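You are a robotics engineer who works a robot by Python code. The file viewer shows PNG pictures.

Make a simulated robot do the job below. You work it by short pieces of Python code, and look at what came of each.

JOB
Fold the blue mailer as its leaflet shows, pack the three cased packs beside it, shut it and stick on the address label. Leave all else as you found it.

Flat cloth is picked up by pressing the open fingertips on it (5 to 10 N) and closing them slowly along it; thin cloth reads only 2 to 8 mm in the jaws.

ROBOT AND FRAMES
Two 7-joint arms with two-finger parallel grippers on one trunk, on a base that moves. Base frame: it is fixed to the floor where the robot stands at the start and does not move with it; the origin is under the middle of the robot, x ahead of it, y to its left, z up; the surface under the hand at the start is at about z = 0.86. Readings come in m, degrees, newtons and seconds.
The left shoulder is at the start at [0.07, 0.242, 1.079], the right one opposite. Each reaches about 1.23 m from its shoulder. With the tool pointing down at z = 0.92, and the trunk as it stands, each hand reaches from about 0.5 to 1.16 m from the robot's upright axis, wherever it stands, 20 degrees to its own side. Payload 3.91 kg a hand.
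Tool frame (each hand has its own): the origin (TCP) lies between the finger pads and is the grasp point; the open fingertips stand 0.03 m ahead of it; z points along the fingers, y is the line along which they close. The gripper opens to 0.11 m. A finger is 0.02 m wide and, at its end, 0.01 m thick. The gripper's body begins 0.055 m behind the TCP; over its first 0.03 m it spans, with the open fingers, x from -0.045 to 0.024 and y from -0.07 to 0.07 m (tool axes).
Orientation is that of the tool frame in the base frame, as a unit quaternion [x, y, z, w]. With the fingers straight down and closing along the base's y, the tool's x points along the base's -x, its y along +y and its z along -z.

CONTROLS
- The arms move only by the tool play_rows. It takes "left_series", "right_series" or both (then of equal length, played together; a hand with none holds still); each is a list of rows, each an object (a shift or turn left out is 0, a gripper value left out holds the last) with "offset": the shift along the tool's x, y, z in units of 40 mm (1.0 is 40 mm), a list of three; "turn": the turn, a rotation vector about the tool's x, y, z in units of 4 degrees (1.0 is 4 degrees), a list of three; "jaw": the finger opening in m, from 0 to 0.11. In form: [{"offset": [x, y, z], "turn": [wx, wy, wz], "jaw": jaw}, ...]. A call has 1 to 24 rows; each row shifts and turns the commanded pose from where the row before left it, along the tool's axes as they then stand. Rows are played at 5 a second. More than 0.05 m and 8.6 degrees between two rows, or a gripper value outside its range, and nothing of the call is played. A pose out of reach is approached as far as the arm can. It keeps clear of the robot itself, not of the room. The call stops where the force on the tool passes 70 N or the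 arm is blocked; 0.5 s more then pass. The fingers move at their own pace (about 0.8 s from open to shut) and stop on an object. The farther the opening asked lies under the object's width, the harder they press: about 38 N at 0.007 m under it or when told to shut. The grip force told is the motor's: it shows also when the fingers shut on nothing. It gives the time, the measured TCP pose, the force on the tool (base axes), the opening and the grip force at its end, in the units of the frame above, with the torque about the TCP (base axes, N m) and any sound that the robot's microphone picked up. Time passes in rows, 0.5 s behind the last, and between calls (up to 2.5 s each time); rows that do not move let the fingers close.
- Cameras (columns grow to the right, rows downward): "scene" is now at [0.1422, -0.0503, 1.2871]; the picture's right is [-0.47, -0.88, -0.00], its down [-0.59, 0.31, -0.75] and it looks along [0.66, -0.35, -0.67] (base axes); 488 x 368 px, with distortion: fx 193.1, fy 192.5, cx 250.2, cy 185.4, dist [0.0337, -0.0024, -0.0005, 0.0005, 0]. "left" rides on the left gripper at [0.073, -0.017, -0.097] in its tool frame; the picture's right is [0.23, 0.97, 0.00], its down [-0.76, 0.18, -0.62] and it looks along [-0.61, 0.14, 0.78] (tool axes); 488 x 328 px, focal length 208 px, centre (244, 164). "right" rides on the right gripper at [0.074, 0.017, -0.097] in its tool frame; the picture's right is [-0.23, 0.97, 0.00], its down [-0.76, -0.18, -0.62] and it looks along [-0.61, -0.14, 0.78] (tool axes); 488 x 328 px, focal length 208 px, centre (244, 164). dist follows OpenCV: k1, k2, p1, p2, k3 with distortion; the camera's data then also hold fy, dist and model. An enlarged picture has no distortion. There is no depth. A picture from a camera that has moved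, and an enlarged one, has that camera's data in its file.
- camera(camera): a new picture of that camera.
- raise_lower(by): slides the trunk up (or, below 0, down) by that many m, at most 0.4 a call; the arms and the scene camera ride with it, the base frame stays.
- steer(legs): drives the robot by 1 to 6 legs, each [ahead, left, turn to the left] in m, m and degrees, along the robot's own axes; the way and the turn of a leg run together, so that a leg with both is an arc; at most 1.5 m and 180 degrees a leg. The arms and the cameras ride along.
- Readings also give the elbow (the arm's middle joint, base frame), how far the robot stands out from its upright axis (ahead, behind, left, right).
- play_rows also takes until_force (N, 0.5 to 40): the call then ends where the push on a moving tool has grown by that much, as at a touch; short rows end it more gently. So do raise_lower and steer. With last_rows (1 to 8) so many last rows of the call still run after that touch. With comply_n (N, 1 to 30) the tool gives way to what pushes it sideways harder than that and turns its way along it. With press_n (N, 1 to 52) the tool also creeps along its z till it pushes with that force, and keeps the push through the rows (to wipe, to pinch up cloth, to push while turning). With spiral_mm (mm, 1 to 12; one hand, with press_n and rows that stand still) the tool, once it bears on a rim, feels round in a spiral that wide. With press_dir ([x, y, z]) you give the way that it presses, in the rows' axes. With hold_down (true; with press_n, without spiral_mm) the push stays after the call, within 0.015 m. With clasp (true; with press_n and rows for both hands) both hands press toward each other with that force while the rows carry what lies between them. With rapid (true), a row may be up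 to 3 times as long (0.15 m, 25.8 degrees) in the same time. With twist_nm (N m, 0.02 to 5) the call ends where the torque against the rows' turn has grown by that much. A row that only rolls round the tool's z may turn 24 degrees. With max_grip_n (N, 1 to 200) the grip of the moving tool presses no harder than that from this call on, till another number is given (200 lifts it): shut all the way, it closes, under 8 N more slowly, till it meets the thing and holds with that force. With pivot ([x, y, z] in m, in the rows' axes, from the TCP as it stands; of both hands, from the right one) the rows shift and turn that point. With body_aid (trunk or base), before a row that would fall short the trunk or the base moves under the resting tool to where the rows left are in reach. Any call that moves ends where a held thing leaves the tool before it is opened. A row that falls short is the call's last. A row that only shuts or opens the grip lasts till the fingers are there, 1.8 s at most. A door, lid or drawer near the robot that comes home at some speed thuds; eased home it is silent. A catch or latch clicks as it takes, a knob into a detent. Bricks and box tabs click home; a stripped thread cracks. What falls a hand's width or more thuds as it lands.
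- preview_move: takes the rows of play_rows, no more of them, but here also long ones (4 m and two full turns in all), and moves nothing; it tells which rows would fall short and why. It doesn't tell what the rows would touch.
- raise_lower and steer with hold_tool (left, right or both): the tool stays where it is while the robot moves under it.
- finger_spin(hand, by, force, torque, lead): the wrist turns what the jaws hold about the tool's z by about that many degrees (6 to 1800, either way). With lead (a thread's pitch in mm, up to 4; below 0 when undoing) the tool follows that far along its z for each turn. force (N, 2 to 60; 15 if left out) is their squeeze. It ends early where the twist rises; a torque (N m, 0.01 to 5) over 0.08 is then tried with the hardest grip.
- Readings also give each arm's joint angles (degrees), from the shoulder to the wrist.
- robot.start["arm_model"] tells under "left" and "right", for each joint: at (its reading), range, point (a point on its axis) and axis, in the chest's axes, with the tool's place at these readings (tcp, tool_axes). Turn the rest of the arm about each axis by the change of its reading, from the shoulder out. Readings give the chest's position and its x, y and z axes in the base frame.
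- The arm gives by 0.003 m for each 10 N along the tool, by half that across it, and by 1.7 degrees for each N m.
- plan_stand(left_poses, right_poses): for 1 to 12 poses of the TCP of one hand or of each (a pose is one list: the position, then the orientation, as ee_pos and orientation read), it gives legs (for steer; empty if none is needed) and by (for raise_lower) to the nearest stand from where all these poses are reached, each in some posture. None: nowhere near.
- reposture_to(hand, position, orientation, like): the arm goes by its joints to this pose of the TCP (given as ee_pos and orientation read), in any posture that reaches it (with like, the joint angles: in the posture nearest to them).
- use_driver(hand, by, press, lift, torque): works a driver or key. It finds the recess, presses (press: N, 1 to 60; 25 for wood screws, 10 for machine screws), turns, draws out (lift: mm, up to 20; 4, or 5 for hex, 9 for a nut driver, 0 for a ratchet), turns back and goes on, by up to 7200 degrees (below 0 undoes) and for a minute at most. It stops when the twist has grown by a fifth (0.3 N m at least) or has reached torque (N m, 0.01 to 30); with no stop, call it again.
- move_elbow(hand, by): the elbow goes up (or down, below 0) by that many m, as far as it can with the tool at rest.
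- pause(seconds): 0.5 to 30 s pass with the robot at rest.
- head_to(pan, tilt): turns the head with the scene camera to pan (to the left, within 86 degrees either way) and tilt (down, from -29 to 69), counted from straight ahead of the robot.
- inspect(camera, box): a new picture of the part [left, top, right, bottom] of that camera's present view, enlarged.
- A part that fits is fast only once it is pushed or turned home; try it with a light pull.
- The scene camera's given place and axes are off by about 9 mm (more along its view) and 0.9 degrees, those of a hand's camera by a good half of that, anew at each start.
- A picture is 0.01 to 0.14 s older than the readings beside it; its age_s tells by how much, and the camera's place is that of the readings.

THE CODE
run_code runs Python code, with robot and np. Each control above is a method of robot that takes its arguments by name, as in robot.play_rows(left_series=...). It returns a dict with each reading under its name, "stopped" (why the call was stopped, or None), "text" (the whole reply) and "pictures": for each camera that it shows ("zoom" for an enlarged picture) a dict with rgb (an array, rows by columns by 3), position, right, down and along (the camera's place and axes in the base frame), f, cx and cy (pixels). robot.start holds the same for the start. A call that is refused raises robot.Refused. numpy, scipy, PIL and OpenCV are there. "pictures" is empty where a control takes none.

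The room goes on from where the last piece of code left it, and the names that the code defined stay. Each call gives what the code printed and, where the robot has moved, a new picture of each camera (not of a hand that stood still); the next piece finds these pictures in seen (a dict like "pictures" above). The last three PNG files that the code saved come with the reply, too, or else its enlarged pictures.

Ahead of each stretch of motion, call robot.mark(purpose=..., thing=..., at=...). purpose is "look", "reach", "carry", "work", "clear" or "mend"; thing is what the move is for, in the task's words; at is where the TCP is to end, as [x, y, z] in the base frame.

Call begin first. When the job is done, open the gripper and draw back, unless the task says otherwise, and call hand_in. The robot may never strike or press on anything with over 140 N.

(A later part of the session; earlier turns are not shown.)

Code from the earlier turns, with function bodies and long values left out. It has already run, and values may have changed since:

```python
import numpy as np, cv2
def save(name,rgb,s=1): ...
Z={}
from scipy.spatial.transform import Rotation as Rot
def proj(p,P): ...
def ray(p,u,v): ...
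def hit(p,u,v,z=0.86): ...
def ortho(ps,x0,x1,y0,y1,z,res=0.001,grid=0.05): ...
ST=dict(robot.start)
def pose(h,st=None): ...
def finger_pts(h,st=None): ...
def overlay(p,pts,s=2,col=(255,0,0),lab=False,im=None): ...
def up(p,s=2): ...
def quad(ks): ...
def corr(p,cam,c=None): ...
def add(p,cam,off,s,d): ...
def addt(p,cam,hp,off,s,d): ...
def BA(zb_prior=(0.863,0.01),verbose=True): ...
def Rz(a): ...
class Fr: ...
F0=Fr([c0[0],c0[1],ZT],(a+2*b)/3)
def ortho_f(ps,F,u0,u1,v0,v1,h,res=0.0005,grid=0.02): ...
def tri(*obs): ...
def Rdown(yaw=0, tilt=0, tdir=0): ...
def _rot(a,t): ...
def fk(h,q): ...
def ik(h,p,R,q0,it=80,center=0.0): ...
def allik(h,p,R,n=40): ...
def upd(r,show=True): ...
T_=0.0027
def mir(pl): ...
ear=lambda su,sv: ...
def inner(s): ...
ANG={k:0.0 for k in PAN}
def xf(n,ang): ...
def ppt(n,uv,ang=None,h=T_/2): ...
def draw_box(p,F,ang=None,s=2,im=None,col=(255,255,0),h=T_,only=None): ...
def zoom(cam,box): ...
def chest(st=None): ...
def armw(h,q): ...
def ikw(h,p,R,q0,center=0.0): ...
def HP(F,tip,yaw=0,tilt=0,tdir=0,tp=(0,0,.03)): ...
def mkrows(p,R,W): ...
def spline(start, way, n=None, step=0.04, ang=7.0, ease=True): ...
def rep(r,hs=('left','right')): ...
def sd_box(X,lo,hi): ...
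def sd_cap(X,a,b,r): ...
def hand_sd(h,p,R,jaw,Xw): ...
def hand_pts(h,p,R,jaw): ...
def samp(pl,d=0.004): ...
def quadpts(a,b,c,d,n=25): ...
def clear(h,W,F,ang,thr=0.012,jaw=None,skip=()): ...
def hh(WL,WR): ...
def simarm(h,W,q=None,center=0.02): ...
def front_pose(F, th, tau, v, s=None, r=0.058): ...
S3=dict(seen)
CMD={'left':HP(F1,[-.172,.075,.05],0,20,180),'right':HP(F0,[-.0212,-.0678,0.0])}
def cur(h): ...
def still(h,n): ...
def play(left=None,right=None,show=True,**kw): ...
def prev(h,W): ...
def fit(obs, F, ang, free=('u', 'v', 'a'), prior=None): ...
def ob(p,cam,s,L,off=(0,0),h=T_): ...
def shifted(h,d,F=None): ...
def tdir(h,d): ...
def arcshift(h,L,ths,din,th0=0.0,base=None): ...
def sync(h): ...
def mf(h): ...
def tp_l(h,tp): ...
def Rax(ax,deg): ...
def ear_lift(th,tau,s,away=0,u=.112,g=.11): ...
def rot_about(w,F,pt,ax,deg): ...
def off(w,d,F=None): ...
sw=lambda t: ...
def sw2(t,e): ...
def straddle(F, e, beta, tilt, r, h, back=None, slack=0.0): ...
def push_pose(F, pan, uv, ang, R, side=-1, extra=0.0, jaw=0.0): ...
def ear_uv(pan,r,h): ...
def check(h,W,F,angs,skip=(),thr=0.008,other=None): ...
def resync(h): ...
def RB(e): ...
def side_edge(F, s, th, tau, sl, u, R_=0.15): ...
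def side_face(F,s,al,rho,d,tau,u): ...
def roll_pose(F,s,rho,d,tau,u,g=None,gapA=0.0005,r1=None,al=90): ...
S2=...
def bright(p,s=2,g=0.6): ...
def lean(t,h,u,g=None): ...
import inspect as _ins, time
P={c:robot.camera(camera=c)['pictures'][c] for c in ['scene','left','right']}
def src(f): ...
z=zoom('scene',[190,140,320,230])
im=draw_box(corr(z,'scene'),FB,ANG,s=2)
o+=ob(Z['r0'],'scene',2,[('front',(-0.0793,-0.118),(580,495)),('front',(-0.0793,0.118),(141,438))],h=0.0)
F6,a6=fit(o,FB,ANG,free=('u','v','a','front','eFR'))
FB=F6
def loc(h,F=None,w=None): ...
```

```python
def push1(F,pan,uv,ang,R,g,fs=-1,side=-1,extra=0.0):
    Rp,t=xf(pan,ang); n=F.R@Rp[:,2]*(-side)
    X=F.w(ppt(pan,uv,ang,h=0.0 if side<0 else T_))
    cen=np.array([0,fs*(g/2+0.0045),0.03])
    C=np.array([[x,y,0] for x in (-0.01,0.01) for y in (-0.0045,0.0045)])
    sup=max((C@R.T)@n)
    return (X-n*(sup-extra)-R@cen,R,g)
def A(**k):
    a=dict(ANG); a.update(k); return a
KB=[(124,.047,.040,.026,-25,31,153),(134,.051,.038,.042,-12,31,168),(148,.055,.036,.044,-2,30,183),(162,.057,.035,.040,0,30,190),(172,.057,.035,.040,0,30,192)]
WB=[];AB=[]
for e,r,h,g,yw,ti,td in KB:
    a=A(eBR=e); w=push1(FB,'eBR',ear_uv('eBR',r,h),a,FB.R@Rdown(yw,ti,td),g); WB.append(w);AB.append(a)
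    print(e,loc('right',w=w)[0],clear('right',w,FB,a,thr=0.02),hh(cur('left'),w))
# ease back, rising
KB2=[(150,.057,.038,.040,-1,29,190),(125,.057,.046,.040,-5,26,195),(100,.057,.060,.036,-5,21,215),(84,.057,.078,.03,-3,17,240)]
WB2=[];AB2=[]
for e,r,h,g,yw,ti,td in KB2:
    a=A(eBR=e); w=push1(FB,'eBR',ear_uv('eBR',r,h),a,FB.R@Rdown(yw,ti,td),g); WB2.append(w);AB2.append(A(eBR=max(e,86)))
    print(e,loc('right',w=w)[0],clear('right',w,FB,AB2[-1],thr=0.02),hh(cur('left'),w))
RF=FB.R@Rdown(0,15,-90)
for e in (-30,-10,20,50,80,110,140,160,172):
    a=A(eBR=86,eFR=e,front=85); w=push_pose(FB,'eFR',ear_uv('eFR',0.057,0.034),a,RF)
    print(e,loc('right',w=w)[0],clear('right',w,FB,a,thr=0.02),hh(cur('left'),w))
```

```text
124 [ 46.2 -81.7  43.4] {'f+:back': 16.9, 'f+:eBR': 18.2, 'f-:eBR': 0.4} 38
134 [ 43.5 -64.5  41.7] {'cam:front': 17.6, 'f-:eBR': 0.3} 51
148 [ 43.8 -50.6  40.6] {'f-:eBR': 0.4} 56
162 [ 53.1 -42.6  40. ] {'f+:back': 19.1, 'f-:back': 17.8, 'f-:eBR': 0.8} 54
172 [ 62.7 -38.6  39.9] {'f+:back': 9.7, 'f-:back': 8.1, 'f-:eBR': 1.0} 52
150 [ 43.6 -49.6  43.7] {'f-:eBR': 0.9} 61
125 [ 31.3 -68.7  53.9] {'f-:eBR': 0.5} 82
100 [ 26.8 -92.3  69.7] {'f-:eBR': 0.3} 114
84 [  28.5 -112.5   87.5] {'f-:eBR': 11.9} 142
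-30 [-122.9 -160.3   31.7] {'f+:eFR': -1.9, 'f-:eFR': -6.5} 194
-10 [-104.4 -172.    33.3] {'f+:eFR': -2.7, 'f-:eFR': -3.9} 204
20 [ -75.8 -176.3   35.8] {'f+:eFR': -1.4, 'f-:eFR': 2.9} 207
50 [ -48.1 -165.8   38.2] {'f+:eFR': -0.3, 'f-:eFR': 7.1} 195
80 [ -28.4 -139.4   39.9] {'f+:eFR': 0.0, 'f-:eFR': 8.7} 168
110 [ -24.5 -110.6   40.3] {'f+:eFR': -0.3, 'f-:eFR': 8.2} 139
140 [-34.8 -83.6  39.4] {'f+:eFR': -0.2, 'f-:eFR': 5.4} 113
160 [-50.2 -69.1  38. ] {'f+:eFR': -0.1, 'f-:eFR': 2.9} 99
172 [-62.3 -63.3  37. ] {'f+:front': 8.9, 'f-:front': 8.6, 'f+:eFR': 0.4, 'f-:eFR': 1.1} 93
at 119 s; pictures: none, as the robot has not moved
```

```python
def RFe(e):
    return FB.R@Rdown(0,np.interp(e,(-30,20,80,172),(8,11,15,15)),np.interp(e,(-30,20,80,172),(-175,-130,-90,-90)))
a0=A(eBR=86,front=84)
wF0=push_pose(FB,'eFR',ear_uv('eFR',0.055,0.036),A(eFR=-38,front=84),RFe(-30))
print(loc('right',w=wF0)[0],clear('right',wF0,FB,a0,thr=0.02))
tp=loc('right',w=wF0)[0]/1000
Wt=[HP(FB,(-0.03,-0.140,0.094),0,13,-110)+(0.01,),HP(FB,(-0.105,-0.153,0.092),0,10,-150)+(0.0,),HP(FB,(tp[0]-0.003,tp[1],0.068),0,8,-175)+(0.0,),wF0]
W1=spline(cur('right'),WB,step=0.016,ang=6)
W2=spline(WB[-1],WB2+Wt,step=0.032,ang=7)
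print(len(W1),len(W2))
for w in W2: print(loc('right',w=w)[0],round(w[2],3),clear('right',w,FB,a0,thr=0.008,skip=('eBR',)))
print(prev('right',W1+W2))
```

```text
[-128.3 -152.2   32.4] {'f+:eFR': 14.4, 'f-:eFR': 8.3}
8 12
[ 46.9 -47.3  42.6] 0.04 {}
[ 31.4 -68.5  53.8] 0.04 {}
[ 26.9 -86.1  65. ] 0.037 {}
[  28.6 -103.7   78.9] 0.033 {}
[  25.4 -114.5   89.1] 0.027 {}
[  -5.3 -129.    93.1] 0.017 {}
[ -38.5 -143.6   93.9] 0.009 {}
[ -70.1 -150.5   93.3] 0.005 {}
[-100.3 -152.7   92.3] 0.001 {}
[-128.  -152.1   76.5] 0.0 {}
[-130.6 -152.2   47.9] 0.0 {}
[-128.3 -152.2   32.4] 0.0 {}
right preview: every row is in reach
None
at 119 s; pictures: scene
```

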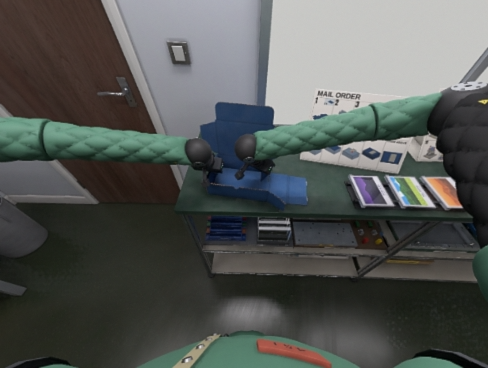

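```python
W2=spline(WB[-1],WB2+Wt,step=0.027,ang=7)
robot.mark(purpose='work',thing="mailer's right back ear",at=[float(x) for x in W1[-1][0]])
r=play(right=W1)
Pm=robot.camera(camera='right')['pictures']['right']
print(loc('right')[0],loc('left')[0])
if not r['stopped']:
    robot.mark(purpose='reach',thing="mailer's right front ear",at=[float(x) for x in W2[-1][0]])
    r=play(right=W2)
print(loc('right')[0],loc('left')[0])
z=zoom('scene',[190,140,320,230]); Z['r1']=z
save('a.png',draw_box(corr(Pm,'right'),FB,A(eBR=172),s=2))
save('b.png',draw_box(corr(z,'scene'),FB,a0,s=2))
```

```text
t 121.3 stopped: None
  >> right joints allow a turn about the tool's z of: [140.0, -300.0]
   right tip [ 62.9 -40.5  40.1] z [ 0.488  0.091 -0.868] F [-0.7 -0.6 -0.2] M [ 0.   -0.01  0.02] gap 0.0398 grip 0.0 q [  89.   32. -109.  114.   49.  -71.  103.] elb [-0.07 -0.54  0.39]
   meas-cmd right [ 0.2 -1.5  0.3] deg 0.83
[ 62.9 -40.5  40.1] [ 22.1 117.7  19.7]
t 124.4 stopped: None
  >> right joints allow a turn about the tool's z of: [70.0, -290.0]
   right tip [-128.6 -155.3   31.2] z [ 0.138  0.004 -0.99 ] F [-0.9 -0.4 -0.5] M [ 0.   -0.01 -0.04] gap 0.0001 grip 26.8 q [  91.   42. -112.  132.   67.  -76.  104.] elb [-0.11 -0.63  0.4 ]
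   meas-cmd right [-0.3 -2.8 -1.2] deg 0.48
[-128.6 -155.3   31.2] [ 21.4 116.7  17.7]
at 124 s; pictures: scene, right, a.png, b.png
```

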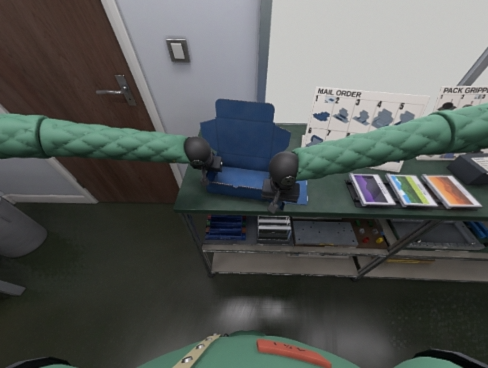

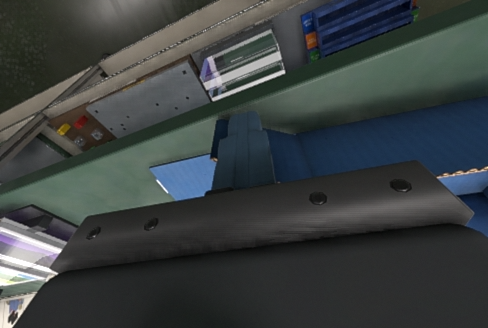

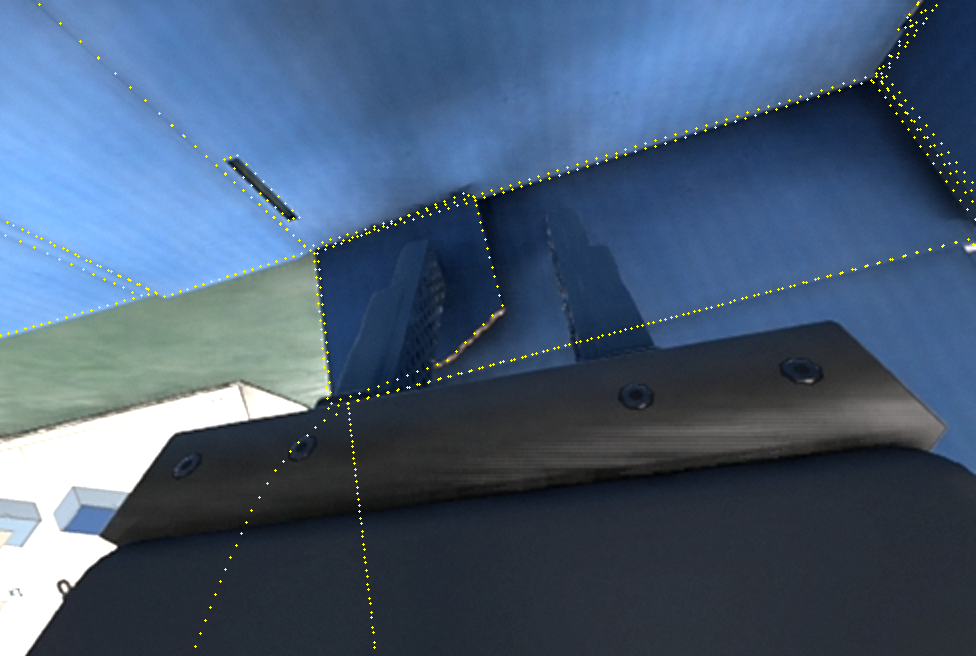

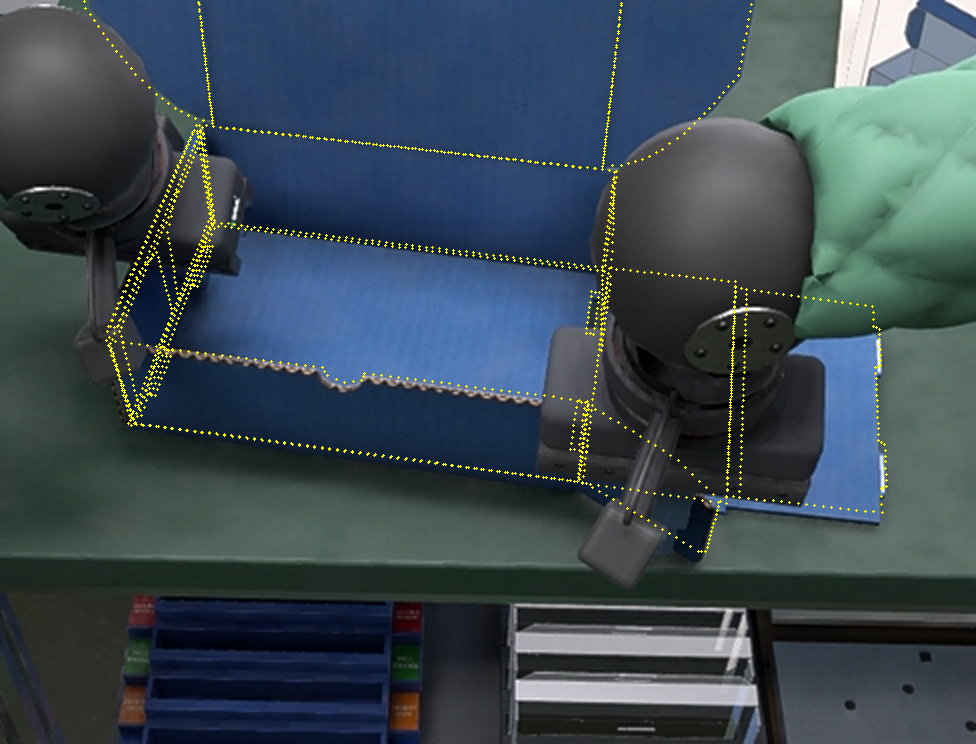

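```python
ANG.update(eBR=86)
o=ob(Z['r1'],'scene',2,[('iR',(-0.0735,-0.272),(879,520))])
o+=ob(Z['r1'],'scene',2,[('front',(-0.142,0),(345,390)),('front',(-0.1523,0.0105),(322,373)),('front',(-0.1523,-0.0105),(368,380)),('eFR',(-0.0855,-0.1925),(699,560))],h=0.00135)
o+=ob(Z['r1'],'scene',2,[('front',(-0.0793,0.118),(137,427))],h=0.0)
F7,a7=fit(o,FB,ANG,free=('u','v','a','front'))
print(FB.l(F7.c),np.degrees(F7.a-FB.a))
# the box is held by the left pinch and springs back under the push: use the mean pose
Fm=Fr((FB.c+F7.c)/2,np.degrees((FB.a+F7.a)/2)) if abs(Fr(FB.c,10).a-np.radians(10))<1e-6 else Fr((FB.c+F7.c)/2,(FB.a+F7.a)/2)
print(Fm.c,np.degrees(Fm.a))
FB=F7; ANG.update(front=a7['front'])
es=(-25,0,25,50,75,100,125,145,160,172)
WF=[];AF=[]
for e in es:
    a=A(eFR=e,front=np.interp(e,(-25,20,120,172),(84,87,86,83.5))); w=push_pose(Fm if e<130 else FB,'eFR',ear_uv('eFR',0.056,0.034),a,RFe(e)); WF.append(w);AF.append(a)
    print(e,loc('right',w=w)[0],clear('right',w,FB,a,thr=0.012),hh(cur('left'),w))
W1=spline(cur('right'),WF,step=0.02,ang=6); print(len(W1)); prev('right',W1)
```

```text
fit {'u': np.float64(-0.4), 'v': np.float64(-1.5), 'a': np.float64(-0.9), 'front': np.float64(82.6)} rms mm 1.07 in F0 [-53.   65.1   0. ] -9.89
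[-0.00039922 -0.00149009  0.        ] -0.8678419788800648
[0.61991676 0.16160389 0.86      ] -23.598010758115898
-25 [-117.7 -162.9   31.3] {'f+:eFR': 2.5, 'f-:eFR': -2.2} 173
0 [ -91.7 -174.    34.4] {'f+:eFR': -1.3, 'f-:eFR': -1.4} 190
25 [ -68.8 -174.5   35.9] {'f+:eFR': -0.5, 'f-:eFR': 2.7} 196
50 [ -46.3 -164.7   37.2] {'f+:eFR': -1.4, 'f-:eFR': 5.8} 191
75 [ -29.3 -143.9   38.4] {'f+:eFR': -0.7, 'f-:eFR': 7.6} 174
100 [ -23.4 -119.2   39.1] {'f+:eFR': -0.6, 'f-:eFR': 8.3} 150
125 [-27.1 -96.9  39.2] {'f+:eFR': -0.3, 'f-:eFR': 7.3} 127
145 [-38.7 -80.3  39.2] {'f+:eFR': -0.2, 'f-:eFR': 4.8} 111
160 [-51.2 -70.   38.4] {'f+:eFR': 0.2, 'f-:eFR': 3.2} 101
172 [-63.5 -64.2  37.4] {'f+:front': 8.7, 'f-:front': 8.2, 'f+:eFR': 0.2, 'f-:eFR': 1.0} 95
12
right preview: every row is in reach
at 124 s; pictures: scene
```

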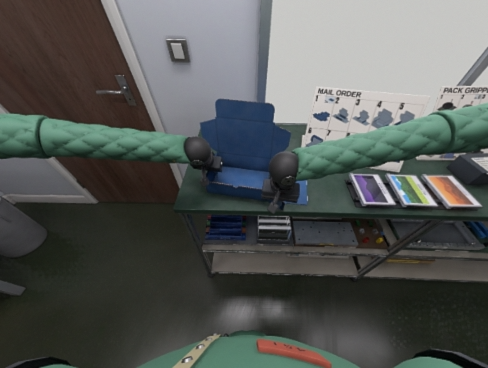

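```python
W1=spline(cur('right'),WF,step=0.018,ang=6)
robot.mark(purpose='work',thing="mailer's right front ear",at=[float(x) for x in W1[-1][0]])
r=play(right=W1)
print(loc('right')[0],loc('left')[0])
Pm=robot.camera(camera='right')['pictures']['right']
z=zoom('scene',[190,140,320,230]); Z['r2']=z
save('a.png',draw_box(corr(Pm,'right'),FB,A(eFR=172),s=2))
save('b.png',draw_box(corr(z,'scene'),FB,A(eFR=172),s=2))
```

```text
t 127.6 stopped: None
  >> right joints allow a turn about the tool's z of: [80.0, -260.0]
   right tip [-63.6 -67.5  36.8] z [ 0.004  0.242 -0.97 ] F [ 0.2 -0.8  1.1] M [-0.03 -0.05  0.  ] gap 0.0001 grip 26.8 q [  88.   39. -106.  120.   77.  -62.   94.] elb [-0.09 -0.61  0.39]
   meas-cmd right [-0.3 -2.7 -0.5] deg 1.08
[-63.6 -67.5  36.8] [ 20.2 118.6  17.5]
at 128 s; pictures: scene, right, a.png, b.png
```

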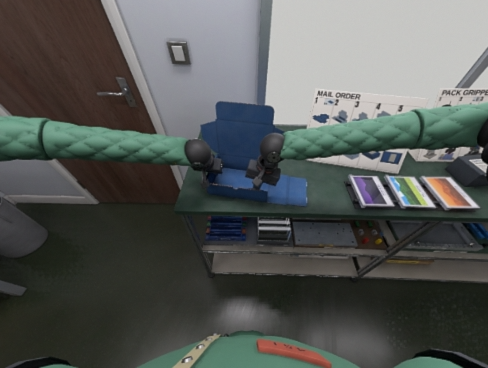

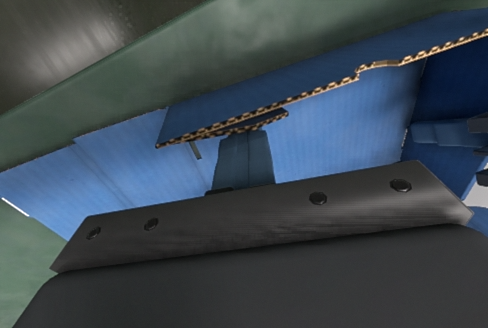

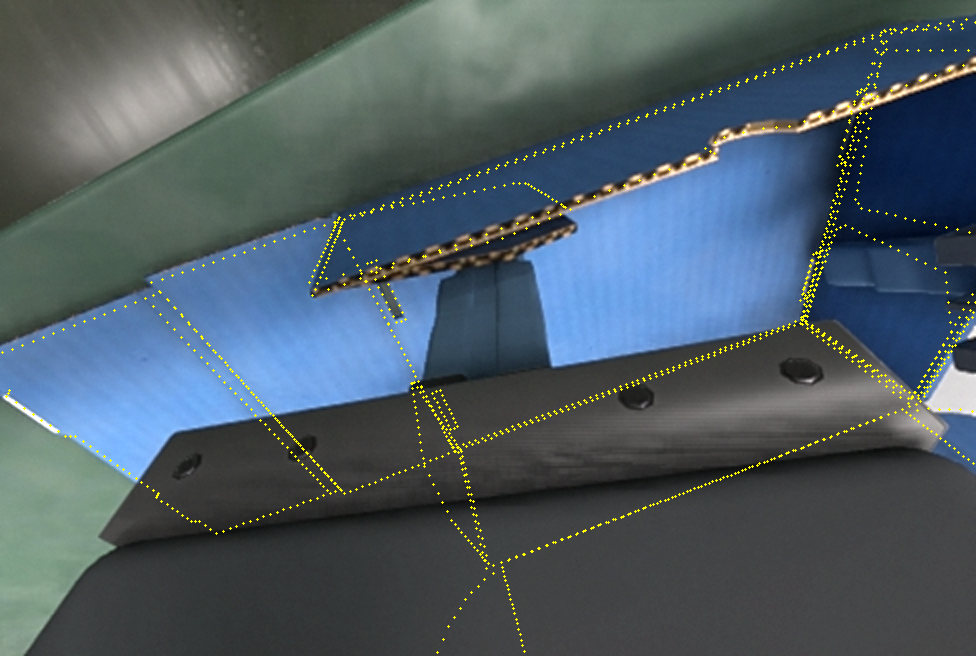

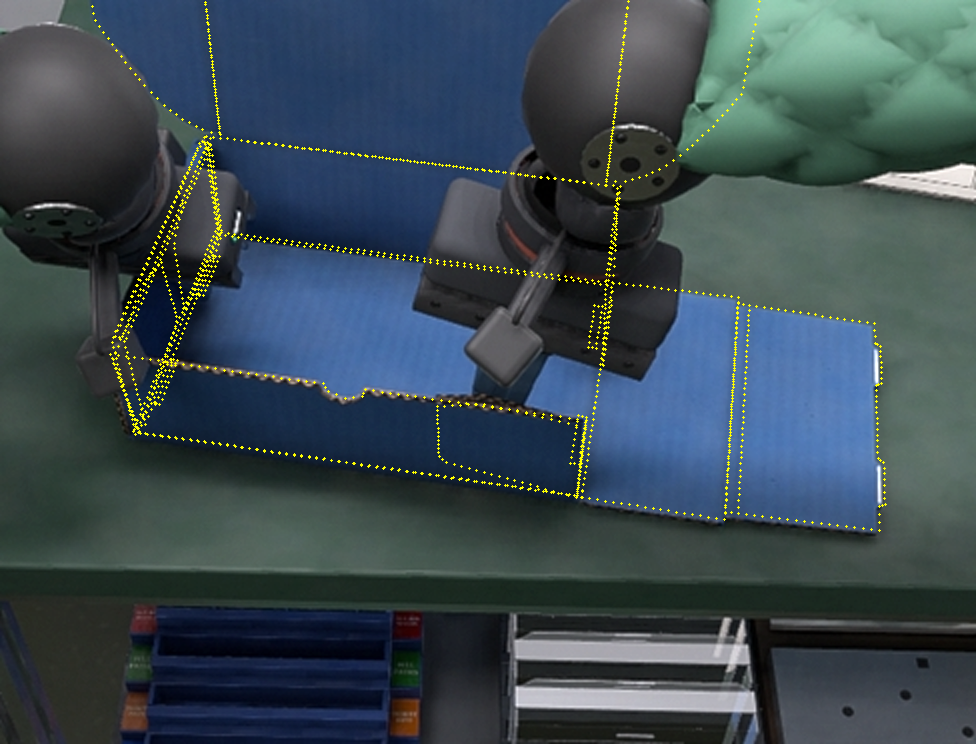

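```python
WE=[push_pose(FB,'eFR',ear_uv('eFR',0.056,0.035),A(eFR=e,front=83),RFe(e)) for e in (150,125,100)]
WE+=[HP(FB,(-0.022,-0.150,0.042),0,17,-90)+(0.0,),HP(FB,(-0.008,-0.225,0.047),0,24,-90)+(0.0,),HP(FB,(0.004,-0.287,0.036),0,30,-90)+(0.0,),HP(FB,(0.006,-0.293,0.010),0,30,-90)+(0.0,)]
WR=spline(cur('right'),WE,step=0.028,ang=6)
wl0=cur('left'); WL0=wl0
TILT=4.0
def ltilt(t): return rot_about(WL0,FB,(0,0.1232,0),(1,0,0),-t)
print(loc('left',w=ltilt(TILT)))
n=len(WR); print(n)
WL=[ltilt(TILT*f) for f in np.interp(range(n),(0,n-5,n-4,n-3,n-2,n-1),(0,0,0.15,0.5,0.85,1))]
a0=A(eFR=86,eBR=86)
for w in WR: print(loc('right',w=w)[0],clear('right',w,FB,a0,thr=0.012,skip=('eFR',)))
print(loc('right',w=side_edge(FB,-1,5,30,0.014,0.006))[0])
print(len(WL[0]),WL[0][2])
prev('right',WR)
```

```text
(array([ 21. , 121.1,  13.7]), array([[-0.883,  0.014,  0.469],
       [-0.02 ,  0.997, -0.068],
       [-0.469, -0.07 , -0.88 ]]))
11
[-49.6 -71.2  40. ] {}
[-32.6 -92.3  42.4] {}
[ -26.9 -119.1   43.1] {}
[ -22.8 -145.5   42. ] {}
[ -18.1 -171.6   43.1] {}
[ -13.2 -197.7   45.4] {}
[  -8.3 -223.6   47. ] {}
[  -2.9 -253.1   45.5] {}
[   2.2 -280.1   39.9] {}
[   5.4 -291.2   24.8] {}
[   6. -293.   10.] {}
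[   6.  -271.3   -3.8]
3 0.0075
right preview: every row is in reach
at 128 s; pictures: scene
```

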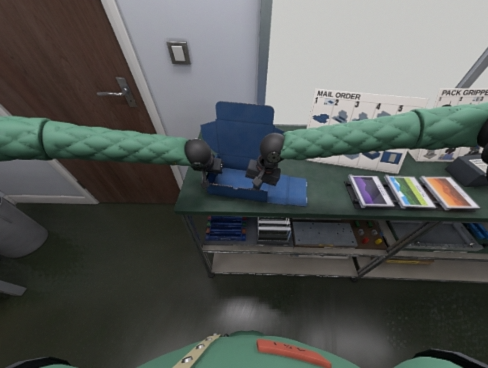

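```python
robot.mark(purpose='reach',thing="mailer's right side panel",at=[float(x) for x in WR[-1][0]])
r=play(left=WL,right=WR)
print(loc('right')[0],loc('left'))
Pm=robot.camera(camera='right')['pictures']['right']
z=zoom('scene',[190,140,320,230]); Z['r3']=z
class FrT:
    def __init__(s,F,t):
        Rx=Rot.from_rotvec([-np.radians(t),0,0]).as_matrix(); pv=np.array([0,0.1232,0])
        s.R=F.R@Rx; s.c=F.c+F.R@(pv-Rx@pv); s.a=F.a
    def w(s,p): return np.asarray(p,float)@s.R.T+s.c
    def l(s,p): return (np.asarray(p,float)-s.c)@s.R
FT=FrT(FB,3.0)
save('a.png',draw_box(corr(Pm,'right'),FT,a0,s=2))
save('b.png',draw_box(corr(z,'scene'),FT,a0,s=2))
```

```text
t 130.3 stopped: None
  >> left joints allow a turn about the tool's z of: [90.0, -340.0]
  >> right joints allow a turn about the tool's z of: [120.0, -220.0]
   left tip [ 21.1 118.1  17.2] z [ 0.474 -0.06  -0.878] F [-2.   2.5  7.8] M [0.25 0.07 0.03] gap 0.0097 grip 10.9 q [  86.   47. -108.  117. -131.   58. -105.] elb [-0.34  0.54  0.38]
   right tip [   7.2 -298.3    9.7] z [ 0.004  0.489 -0.872] F [-0.7  0.6 -0.1] M [ 0.02 -0.01  0.04] gap 0.0001 grip 26.9 q [  83.   67. -106.  117.   94.  -46.   54.] elb [-0.25 -0.81  0.38]
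   meas-cmd left [-0.  -3.2  3.5] deg 0.73
   meas-cmd right [ 1.1 -4.9 -0.1] deg 0.79
[   7.2 -298.3    9.7] (array([ 21.1, 118.1,  17.2]), array([[-0.881,  0.003,  0.474],
       [-0.029,  0.998, -0.06 ],
       [-0.473, -0.067, -0.878]]))
at 130 s; pictures: scene, right, left, a.png, b.png
```

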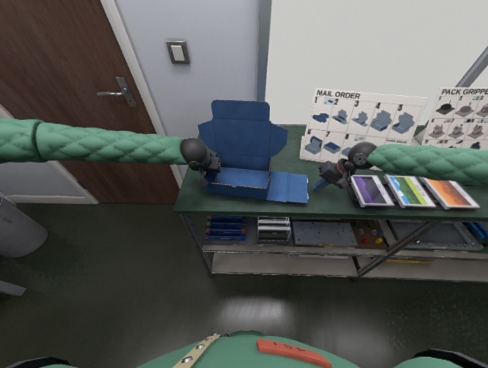

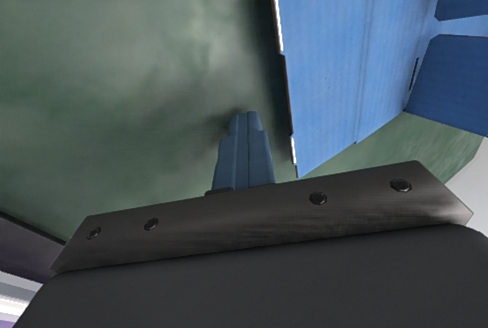

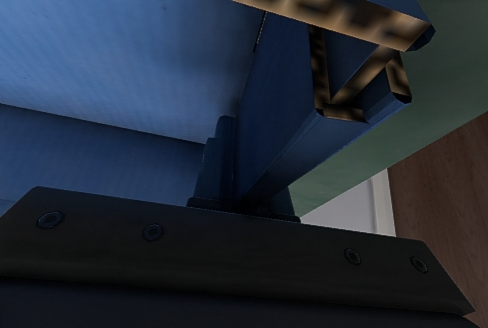

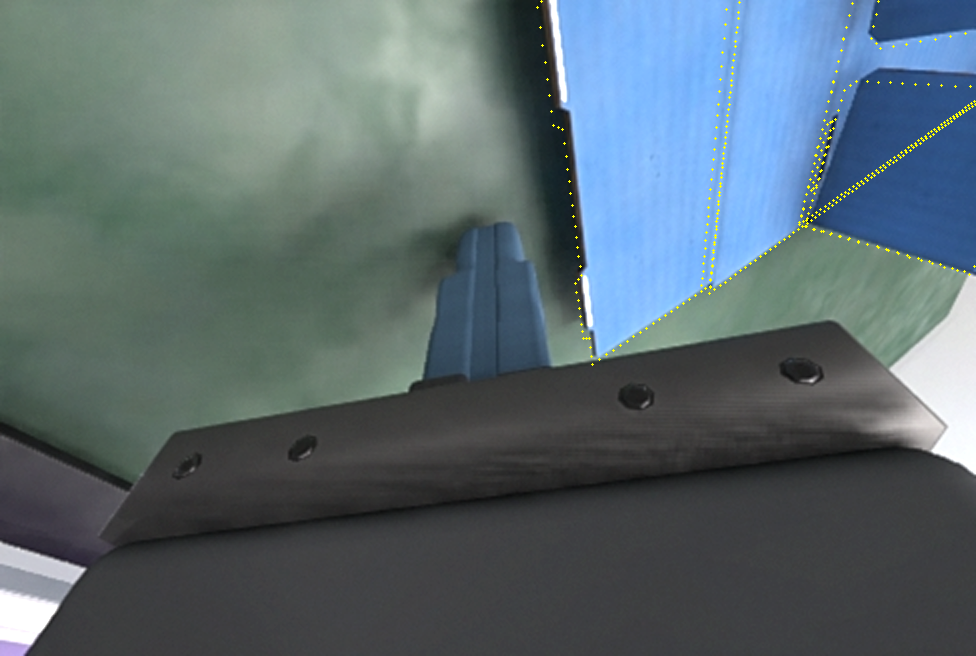

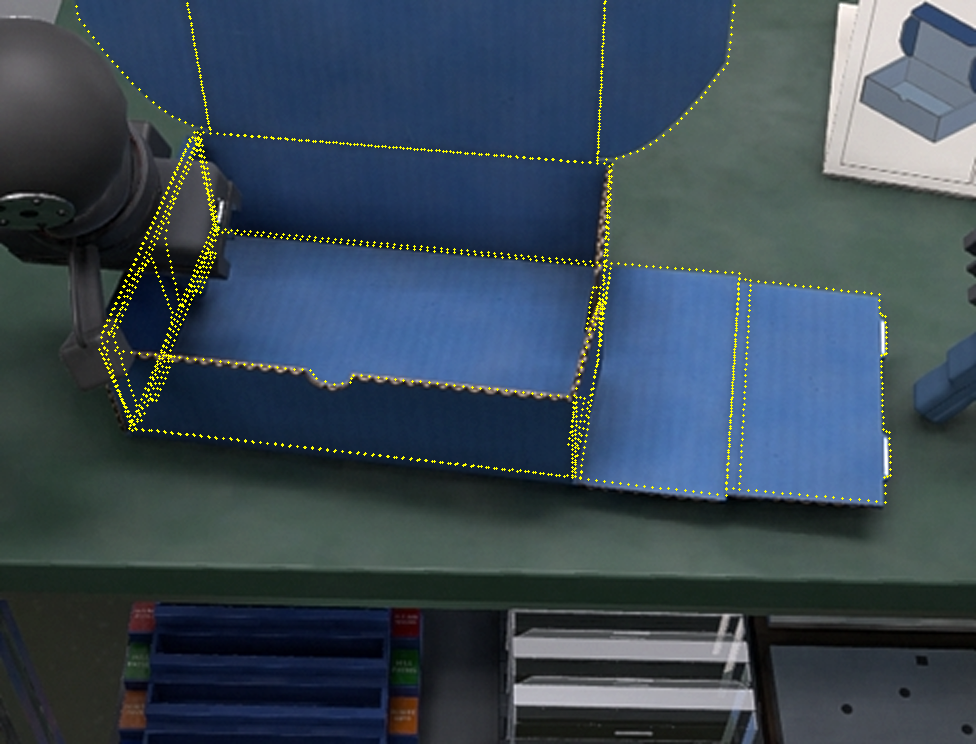

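```python
ANG.update(eFR=87,eBR=87)
sync('right'); resync('left')
print(loc('right',w=CMD['right'])[0],loc('left',w=CMD['left'])[0])
# edge position from both cameras
pr=corr(Pm,'right'); ps=corr(Z['r3'],'scene')
for a,b in (((597,357),(878,294)),):
    print('back corner',np.round(FB.l(tri((pr,a[0]/2,a[1]/2),(ps,b[0]/2,b[1]/2))[0] if isinstance(tri((pr,a[0]/2,a[1]/2),(ps,b[0]/2,b[1]/2)),tuple) else tri((pr,a[0]/2,a[1]/2),(ps,b[0]/2,b[1]/2)))*1000,1))
UC=0.006
LH=HP(FB,(-0.002,0.0885,-0.002),0,6,180)+(0.07,)
LHm=HP(FB,(-0.002,0.0885,0.003),0,6,180)+(0.07,)
print(clear('left',LHm,FB,ANG,thr=0.03))
def AR(al,rho):
    r1=min(rho*0.75,90); return A(oR=al,tR=r1,iR=rho-r1)
for th in (10,20,30,45,58):
    w=side_edge(FB,-1,th,30,0.014,UC); print('edge',th,loc('right',w=w)[0],clear('right',w,FB,A(oR=th),thr=0.012),hh(LHm,w))
for al,rho,tau in ((63,10,30),(74,10,29),(83,10,27),(89,10,26),(90,16,25)):
    w=side_face(FB,-1,al,rho,0.059,tau,UC); print('face',al,loc('right',w=w)[0],clear('right',w,FB,AR(al,rho),thr=0.012),hh(LHm,w))
print(S2)
for rho,tau,g in S2:
    w=roll_pose(FB,-1,rho,0.054,tau,UC,g=g); print('roll',rho,loc('right',w=w)[0],round(w[2],4),clear('right',w,FB,AR(90,rho),thr=0.012),hh(LHm,w))
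S3=[(99,24),(107,20),(116,16),(125,11),(134,7),(143,3),(150,1),(154,0)]
for rho,tau in S3:
    r1=min(rho-12,95); w=roll_pose(FB,-1,rho,0.053,tau,UC,r1=r1); print('roll',rho,loc('right',w=w)[0],round(w[2],4),clear('right',w,FB,A(oR=90,tR=r1,iR=rho-r1),thr=0.012),hh(LHm,w))
```

```text
[   7.1 -297.9    9.9] [ 22.  117.3  14.4]
back corner [  69.9 -269.6   25.5]
{'f+:floor': 1.7, 'f-:floor': -0.7, 'f+:eFL': 4.1, 'body:eFL': 9.0, 'f+:eBL': 4.1, 'body:eBL': 23.4, 'f+:oL': 1.6, 'body:oL': 8.9, 'f+:tL': 1.6, 'body:tL': 8.8, 'f+:iL': 8.1, 'body:iL': 8.8}
edge 10 [   6.  -269.7    9.2] {'f+:iR': -2.1, 'f-:iR': 7.9} 294
edge 20 [   6.  -263.1   34.5] {'f+:iR': -1.8, 'f-:iR': 8.2} 288
edge 30 [   6.  -252.3   58.3] {'f+:iR': -1.4, 'f-:iR': 8.6} 277
edge 45 [   6.  -228.7   89.6] {'f+:iR': -0.9, 'f-:iR': 9.1} 251
edge 58 [   6.  -202.4  111. ] {'f+:iR': -0.6, 'f-:iR': 9.4} 224
Traceback (most recent call last):
  File "code78", line 17, in <module>
    w=side_face(FB,-1,al,rho,0.059,tau,UC); print('face',al,loc('right',w=w)[0],clear('right',w,FB,AR(al,rho),thr=0.012),hh(LHm,w))
                                                            ~~~^^^^^^^^^^^^^
  File "code70", line 5, in loc
    return np.round(F.l(p+R[:,2]*0.03)*1000,1), np.round(F.R.T@R,3)
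                          ~^^^^^
KeyError: (slice(None, None, None), 2)
at 130 s; pictures: none, as the robot has not moved
```

```python
for al,rho,tau in ((63,10,30),(74,10,29),(83,10,27),(89,10,26),(90,16,25)):
    w,a=side_face(FB,-1,al,rho,0.059,tau,UC); print('face',al,loc('right',w=w)[0],clear('right',w,FB,a,thr=0.012),hh(LHm,w),[round(a[k]) for k in ('oR','tR','iR')])
print(S2)
for rho,tau,g in S2:
    o_=roll_pose(FB,-1,rho,0.054,tau,UC,g=g); w,a=o_[0],o_[1]; print('roll',rho,loc('right',w=w)[0],round(w[2],4),clear('right',w,FB,a,thr=0.008),hh(LHm,w),o_[2:])
S3=[(99,24),(107,20),(116,16),(125,11),(134,7),(143,3),(150,1),(154,0)]
for rho,tau in S3:
    r1=min(rho-12,95); o_=roll_pose(FB,-1,rho,0.053,tau,UC,r1=r1); w,a=o_[0],o_[1]; print('roll',rho,loc('right',w=w)[0],round(w[2],4),clear('right',w,FB,a,thr=0.008),hh(LHm,w))
```

```text
face 63 [   6.  -183.2  126.3] {'f+:iR': -0.7, 'f-:iR': 8.8} 205 [63, 5, 5]
face 74 [   6.  -157.7  136.1] {'f+:iR': -0.8, 'f-:iR': 8.3} 180 [74, 5, 5]
face 83 [   6.  -135.7  140.2] {'f+:iR': 0.2, 'f-:iR': 7.8} 157 [83, 5, 5]
face 89 [   6.  -120.7  141. ] {'f+:iR': 0.1, 'f-:iR': 7.4} 142 [89, 5, 5]
face 90 [   6.  -111.2  140.2] {'f+:iR': -0.3, 'f-:iR': 6.8} 133 [90, 8, 8]
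[(22, 25, 0.008), (27, 26, 0.02), (33, 27, 0.034), (40, 28, 0.048), (48, 29, 0.061), (57, 29, 0.072), (67, 29, 0.077), (77, 29, 0.077), (86, 28, None), (93, 26, None)]
roll 22 [   6.  -110.6  126.6] 0.008 {'f+:iR': -0.7} 128 ()
roll 27 [   6.  -111.1  121.8] 0.02 {'f+:iR': -0.6} 124 ()
roll 33 [   6.  -111.8  115.4] 0.034 {'f+:iR': -0.4} 118 ()
roll 40 [   6.  -111.8  107.7] 0.048 {'f+:iR': -0.3} 112 ()
roll 48 [   6.  -111.1   98.6] 0.061 {'f+:iR': -0.1} 106 ()
roll 57 [   6.  -110.    88.8] 0.072 {'f+:iR': -0.0} 100 ()
roll 67 [   6.  -100.    82.7] 0.077 {'f+:iR': 0.0} 88 ()
roll 77 [  6.  -96.4  73.1] 0.077 {'f-:eBR': 6.8, 'f+:iR': 0.1} 85 ()
roll 86 [  6.  -91.6  66.4] 0.0696 {'f-:eFR': 5.3, 'f-:eBR': -0.7, 'f-:oR': 0.7, 'f+:iR': 0.1} 84 ()
roll 93 [  6.  -91.4  60.5] 0.0689 {'f-:eFR': 4.7, 'f-:eBR': -0.9, 'f-:oR': 0.9, 'f+:iR': 0.1} 84 ()
roll 99 [  6.  -91.9  54.7] 0.0667 {'f-:eFR': 4.1, 'f-:eBR': -0.9, 'f-:oR': 1.0, 'f+:iR': 0.6} 86
roll 107 [  6.  -92.6  49.3] 0.0632 {'f-:eFR': 3.8, 'f-:eBR': -0.7, 'f-:oR': 0.5, 'f+:iR': 0.6} 90
roll 116 [  6.  -94.1  44.2] 0.0588 {'f-:eFR': 3.5, 'f-:eBR': -0.7, 'f-:oR': 0.9, 'f+:iR': 0.7} 92
roll 125 [  6.  -96.1  39.9] 0.0535 {'f-:eFR': 3.3, 'f-:eBR': -0.9, 'f-:oR': 0.5, 'f+:iR': 0.7} 88
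roll 134 [  6.  -98.7  35.5] 0.0477 {'f-:eFR': 3.0, 'f-:eBR': -0.9, 'f-:oR': 0.8, 'f-:tR': 5.6, 'f+:iR': 0.7} 84
roll 143 [   6.  -101.7   31.7] 0.0414 {'f-:eFR': 2.8, 'f-:eBR': -0.9, 'f-:oR': 0.5, 'f-:tR': 2.8, 'f+:iR': 0.7} 80
roll 150 [   6.  -104.4   28.7] 0.036 {'f-:eFR': 2.5, 'f-:eBR': -0.9, 'f-:oR': 0.5, 'f-:tR': 1.3, 'f+:iR': 0.7, 'f-:iR': 7.8} 79
roll 154 [   6.  -106.    27.2] 0.0328 {'f-:eFR': 2.4, 'f-:eBR': -0.9, 'f-:oR': 0.5, 'f-:tR': 0.5, 'f+:iR': 0.7, 'f-:iR': 7.0} 78
at 130 s; pictures: none, as the robot has not moved
```

```python
wA=side_edge(FB,-1,10,30,0.014,UC); wB=side_edge(FB,-1,13,30,0.014,UC); wC=side_edge(FB,-1,15,30,0.014,UC)
WR=[HP(FB,(UC,-0.287,0.0085),0,30,-90)+(0.0,),HP(FB,(UC,-0.275,0.008),0,30,-90)+(0.0,),(wA[0]+FB.R@np.array([0,0.001,0.001]),wA[1],0.0),wB,wC,wC,wC,wC,wC]
c0=cur('left')
def LP(u,v,h,lean_,roll,g):
    R=FB.R@Rot.from_rotvec([-np.radians(roll),0,0]).as_matrix()@Rdown(0,lean_,180)
    return (FB.w((u,v,h))-R[:,2]*0.03,R,g)
WL=[c0,c0,c0,LP(0.020,0.1175,0.0165,25,3.5,0.016),LP(0.014,0.114,0.0155,19,3,0.040),LP(0.007,0.103,0.013,13,2,0.062),LP(0.001,0.093,0.009,8,1,0.07),LP(-0.002,0.089,0.003,6,0,0.07),LP(-0.002,0.0885,-0.002,6,0,0.07)]
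FT=FrT(FB,3.3)
for w in WL[2:]: print(loc('left',w=w)[0],clear('left',w,FT,ANG,thr=0.006))
robot.mark(purpose='work',thing="mailer's right side wall",at=[float(x) for x in WR[-1][0]])
r=play(left=WL,right=WR)
print(loc('right')[0],loc('left')[0])
Pm=robot.camera(camera='right')['pictures']['right']; Pl=robot.camera(camera='left')['pictures']['left']
z=zoom('scene',[190,140,320,230]); Z['r4']=z
save('a.png',draw_box(corr(Pm,'right'),FB,A(oR=15),s=2))
save('b.png',draw_box(corr(z,'scene'),FB,A(oR=15),s=2))
save('c.png',draw_box(corr(Pl,'left'),FB,A(oR=15),s=2))
```

```text
[ 22.  117.3  14.4] {'f+:eFL': 1.8, 'f-:eFL': 2.7, 'body:eFL': 1.0, 'f+:eBL': 0.8, 'f-:eBL': 3.2, 'f+:oL': -1.7, 'f-:oL': 5.1, 'body:oL': 1.6, 'f+:tL': -0.6, 'f-:tL': -1.4, 'body:tL': 1.6, 'f+:iL': 4.8, 'f-:iL': -1.4, 'body:iL': 1.7}
[ 20.  117.5  16.5] {'f+:eFL': 5.4, 'f+:eBL': 5.2, 'f+:oL': 2.7, 'f+:tL': 2.9, 'f-:tL': 3.9, 'f-:iL': 3.9}
[ 14.  114.   15.5] {}
[  7. 103.  13.] {}
[ 1. 93.  9.] {'f-:floor': 1.5, 'f+:eFL': 5.8, 'f+:oL': 3.0, 'f+:tL': 3.0}
[-2. 89.  3.] {'f+:floor': 2.1, 'f-:floor': -4.6, 'f+:eFL': 0.7, 'f+:eBL': 2.9, 'f+:oL': -2.2, 'f+:tL': -2.2, 'f+:iL': 4.3}
[-2.  88.5 -2. ] {'f+:floor': 1.6, 'f-:floor': -5.6, 'f+:eFL': 0.2, 'body:eFL': 4.1, 'f+:eBL': 2.6, 'f+:oL': -2.7, 'body:oL': 3.9, 'f+:tL': -2.7, 'body:tL': 3.4, 'f+:iL': 3.8, 'body:iL': 3.4}
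t 132.4 stopped: None
  >> left joints allow a turn about the tool's z of: [60.0, -320.0]
  >> right joints allow a turn about the tool's z of: [110.0, -230.0]
   left tip [-2.9 90.3  2.9] z [ 0.106 -0.01  -0.994] F [-1.9  7.2 11.1] M [-0.13  0.09 -0.03] gap 0.0705 grip 0.6 q [  88.   39. -109.  110. -104.   68. -116.] elb [-0.29  0.49  0.39]
   right tip [   4.5 -265.6   23. ] z [ 0.004  0.489 -0.872] F [ 0.6 -2.3  0. ] M [-0.01  0.02 -0.01] gap 0.0001 grip 26.3 q [  84.   65. -106.  118.   92.  -46.   58.] elb [-0.23 -0.79  0.38]
   meas-cmd left [-0.9  2.1  4.9] deg 0.82
   meas-cmd right [-1.6  1.7  1.2] deg 0.79
[   4.5 -265.6   23. ] [-2.9 90.3  2.9]
at 132 s; pictures: scene, right, left, a.png, b.png, c.png
```

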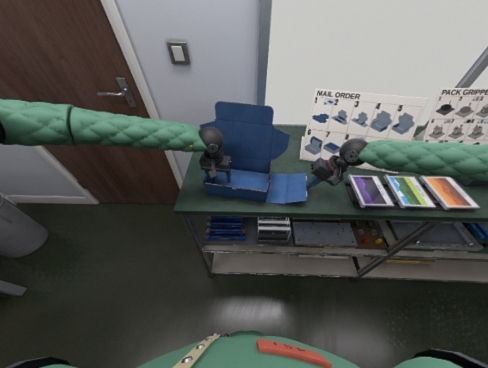

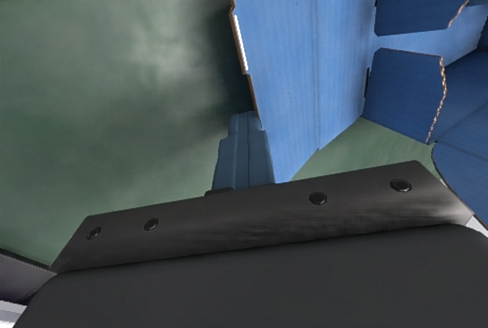

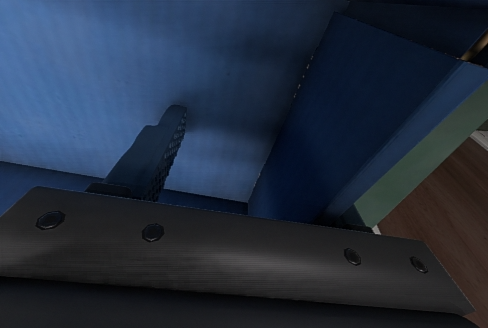

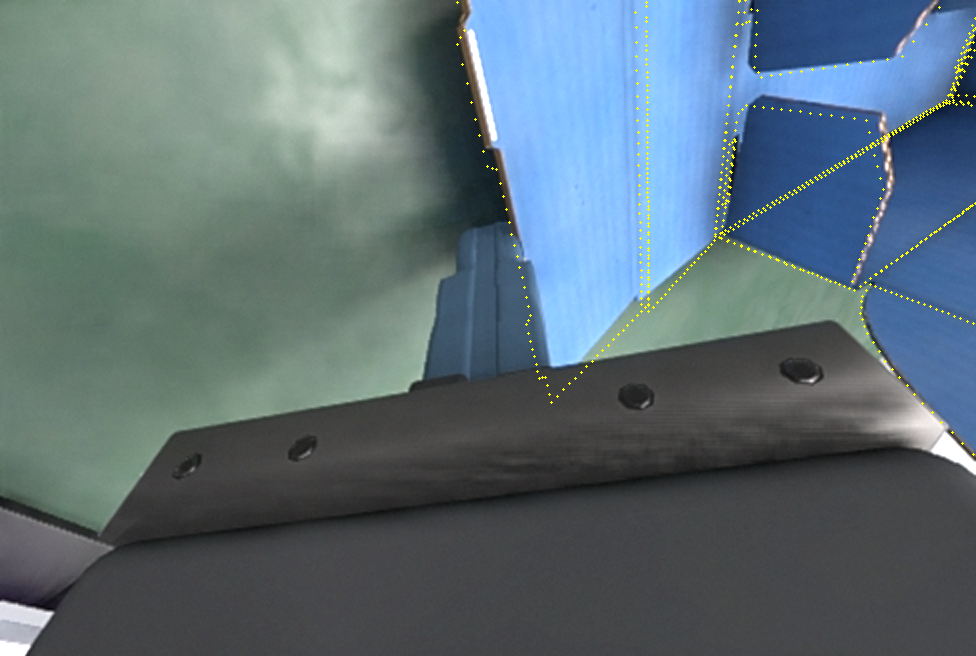

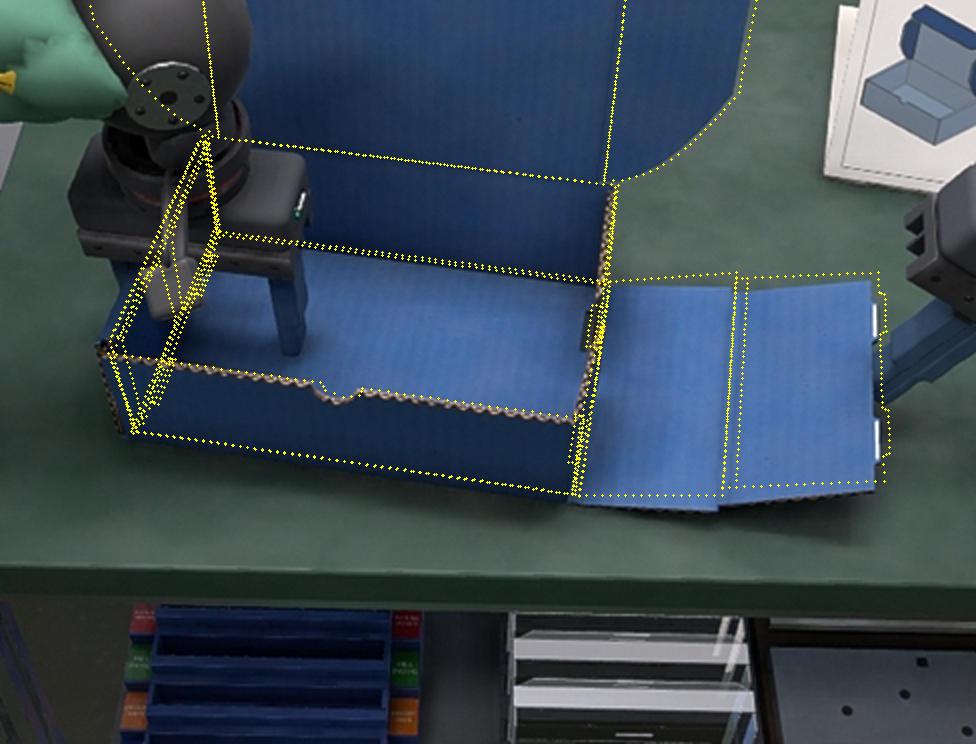

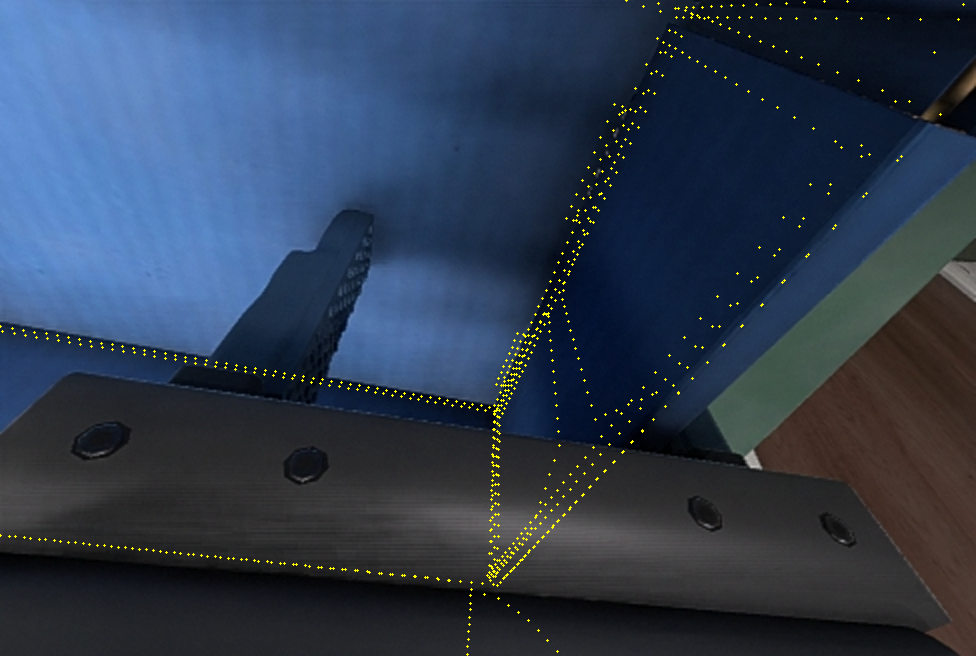

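```python
o=ob(Z['r4'],'scene',2,[('iR',(0.0735,-0.272),(871,281)),('iR',(-0.0735,-0.272),(875,488)),('oR',(0.0805,-0.194),(731,286)),('oR',(-0.0805,-0.194),(718,507))])
o+=ob(Z['r4'],'scene',2,[('front',(-0.142,0),(337,401)),('front',(-0.1523,0.0105),(314,384)),('front',(-0.1523,-0.0105),(360,391)),('front',(-0.1523,-0.118),(578,420))],h=0.00135)
o+=ob(Pm,'right',2,[('iR',(0.026,-0.272),(497,148)),('iR',(-0.026,-0.272),(470,-0.0)),('oR',(0.0805,-0.194),(636,297))][::2])
o+=ob(Pm,'right',2,[('oR',(0.0795,-0.1205),(722,236))])
F8,a8=fit(o,FB,A(oR=8,tR=4,iR=4),free=('u','v','a','front','oR','iR'))
print(FB.l(F8.c),np.degrees(F8.a-FB.a))
E=F8.w(ppt('iR',(0.005,-0.272),a8,h=0.0)); print('edge',F8.l(E), 'in tool',tp_l('right',(0,0,0)) if False else pose('right')[1].T@(E-pose('right')[0]))
save('a.png',draw_box(corr(Pm,'right'),F8,a8,s=2))
save('b.png',draw_box(corr(Z['r4'],'scene'),F8,a8,s=2))
```

```text
fit {'u': np.float64(-7.8), 'v': np.float64(-2.1), 'a': np.float64(-4.6), 'front': np.float64(90.5), 'oR': np.float64(21.5), 'iR': np.float64(-6.0)} rms mm 8.41 in F0 [-61.1  64.4   0. ] -14.48
[-0.00782087 -0.0020929   0.        ] -4.584817538236941
edge [ 0.005      -0.26260723  0.05366556] in tool [0.02830711 0.016058   0.0038403 ]
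at 132 s; pictures: a.png, b.png
```

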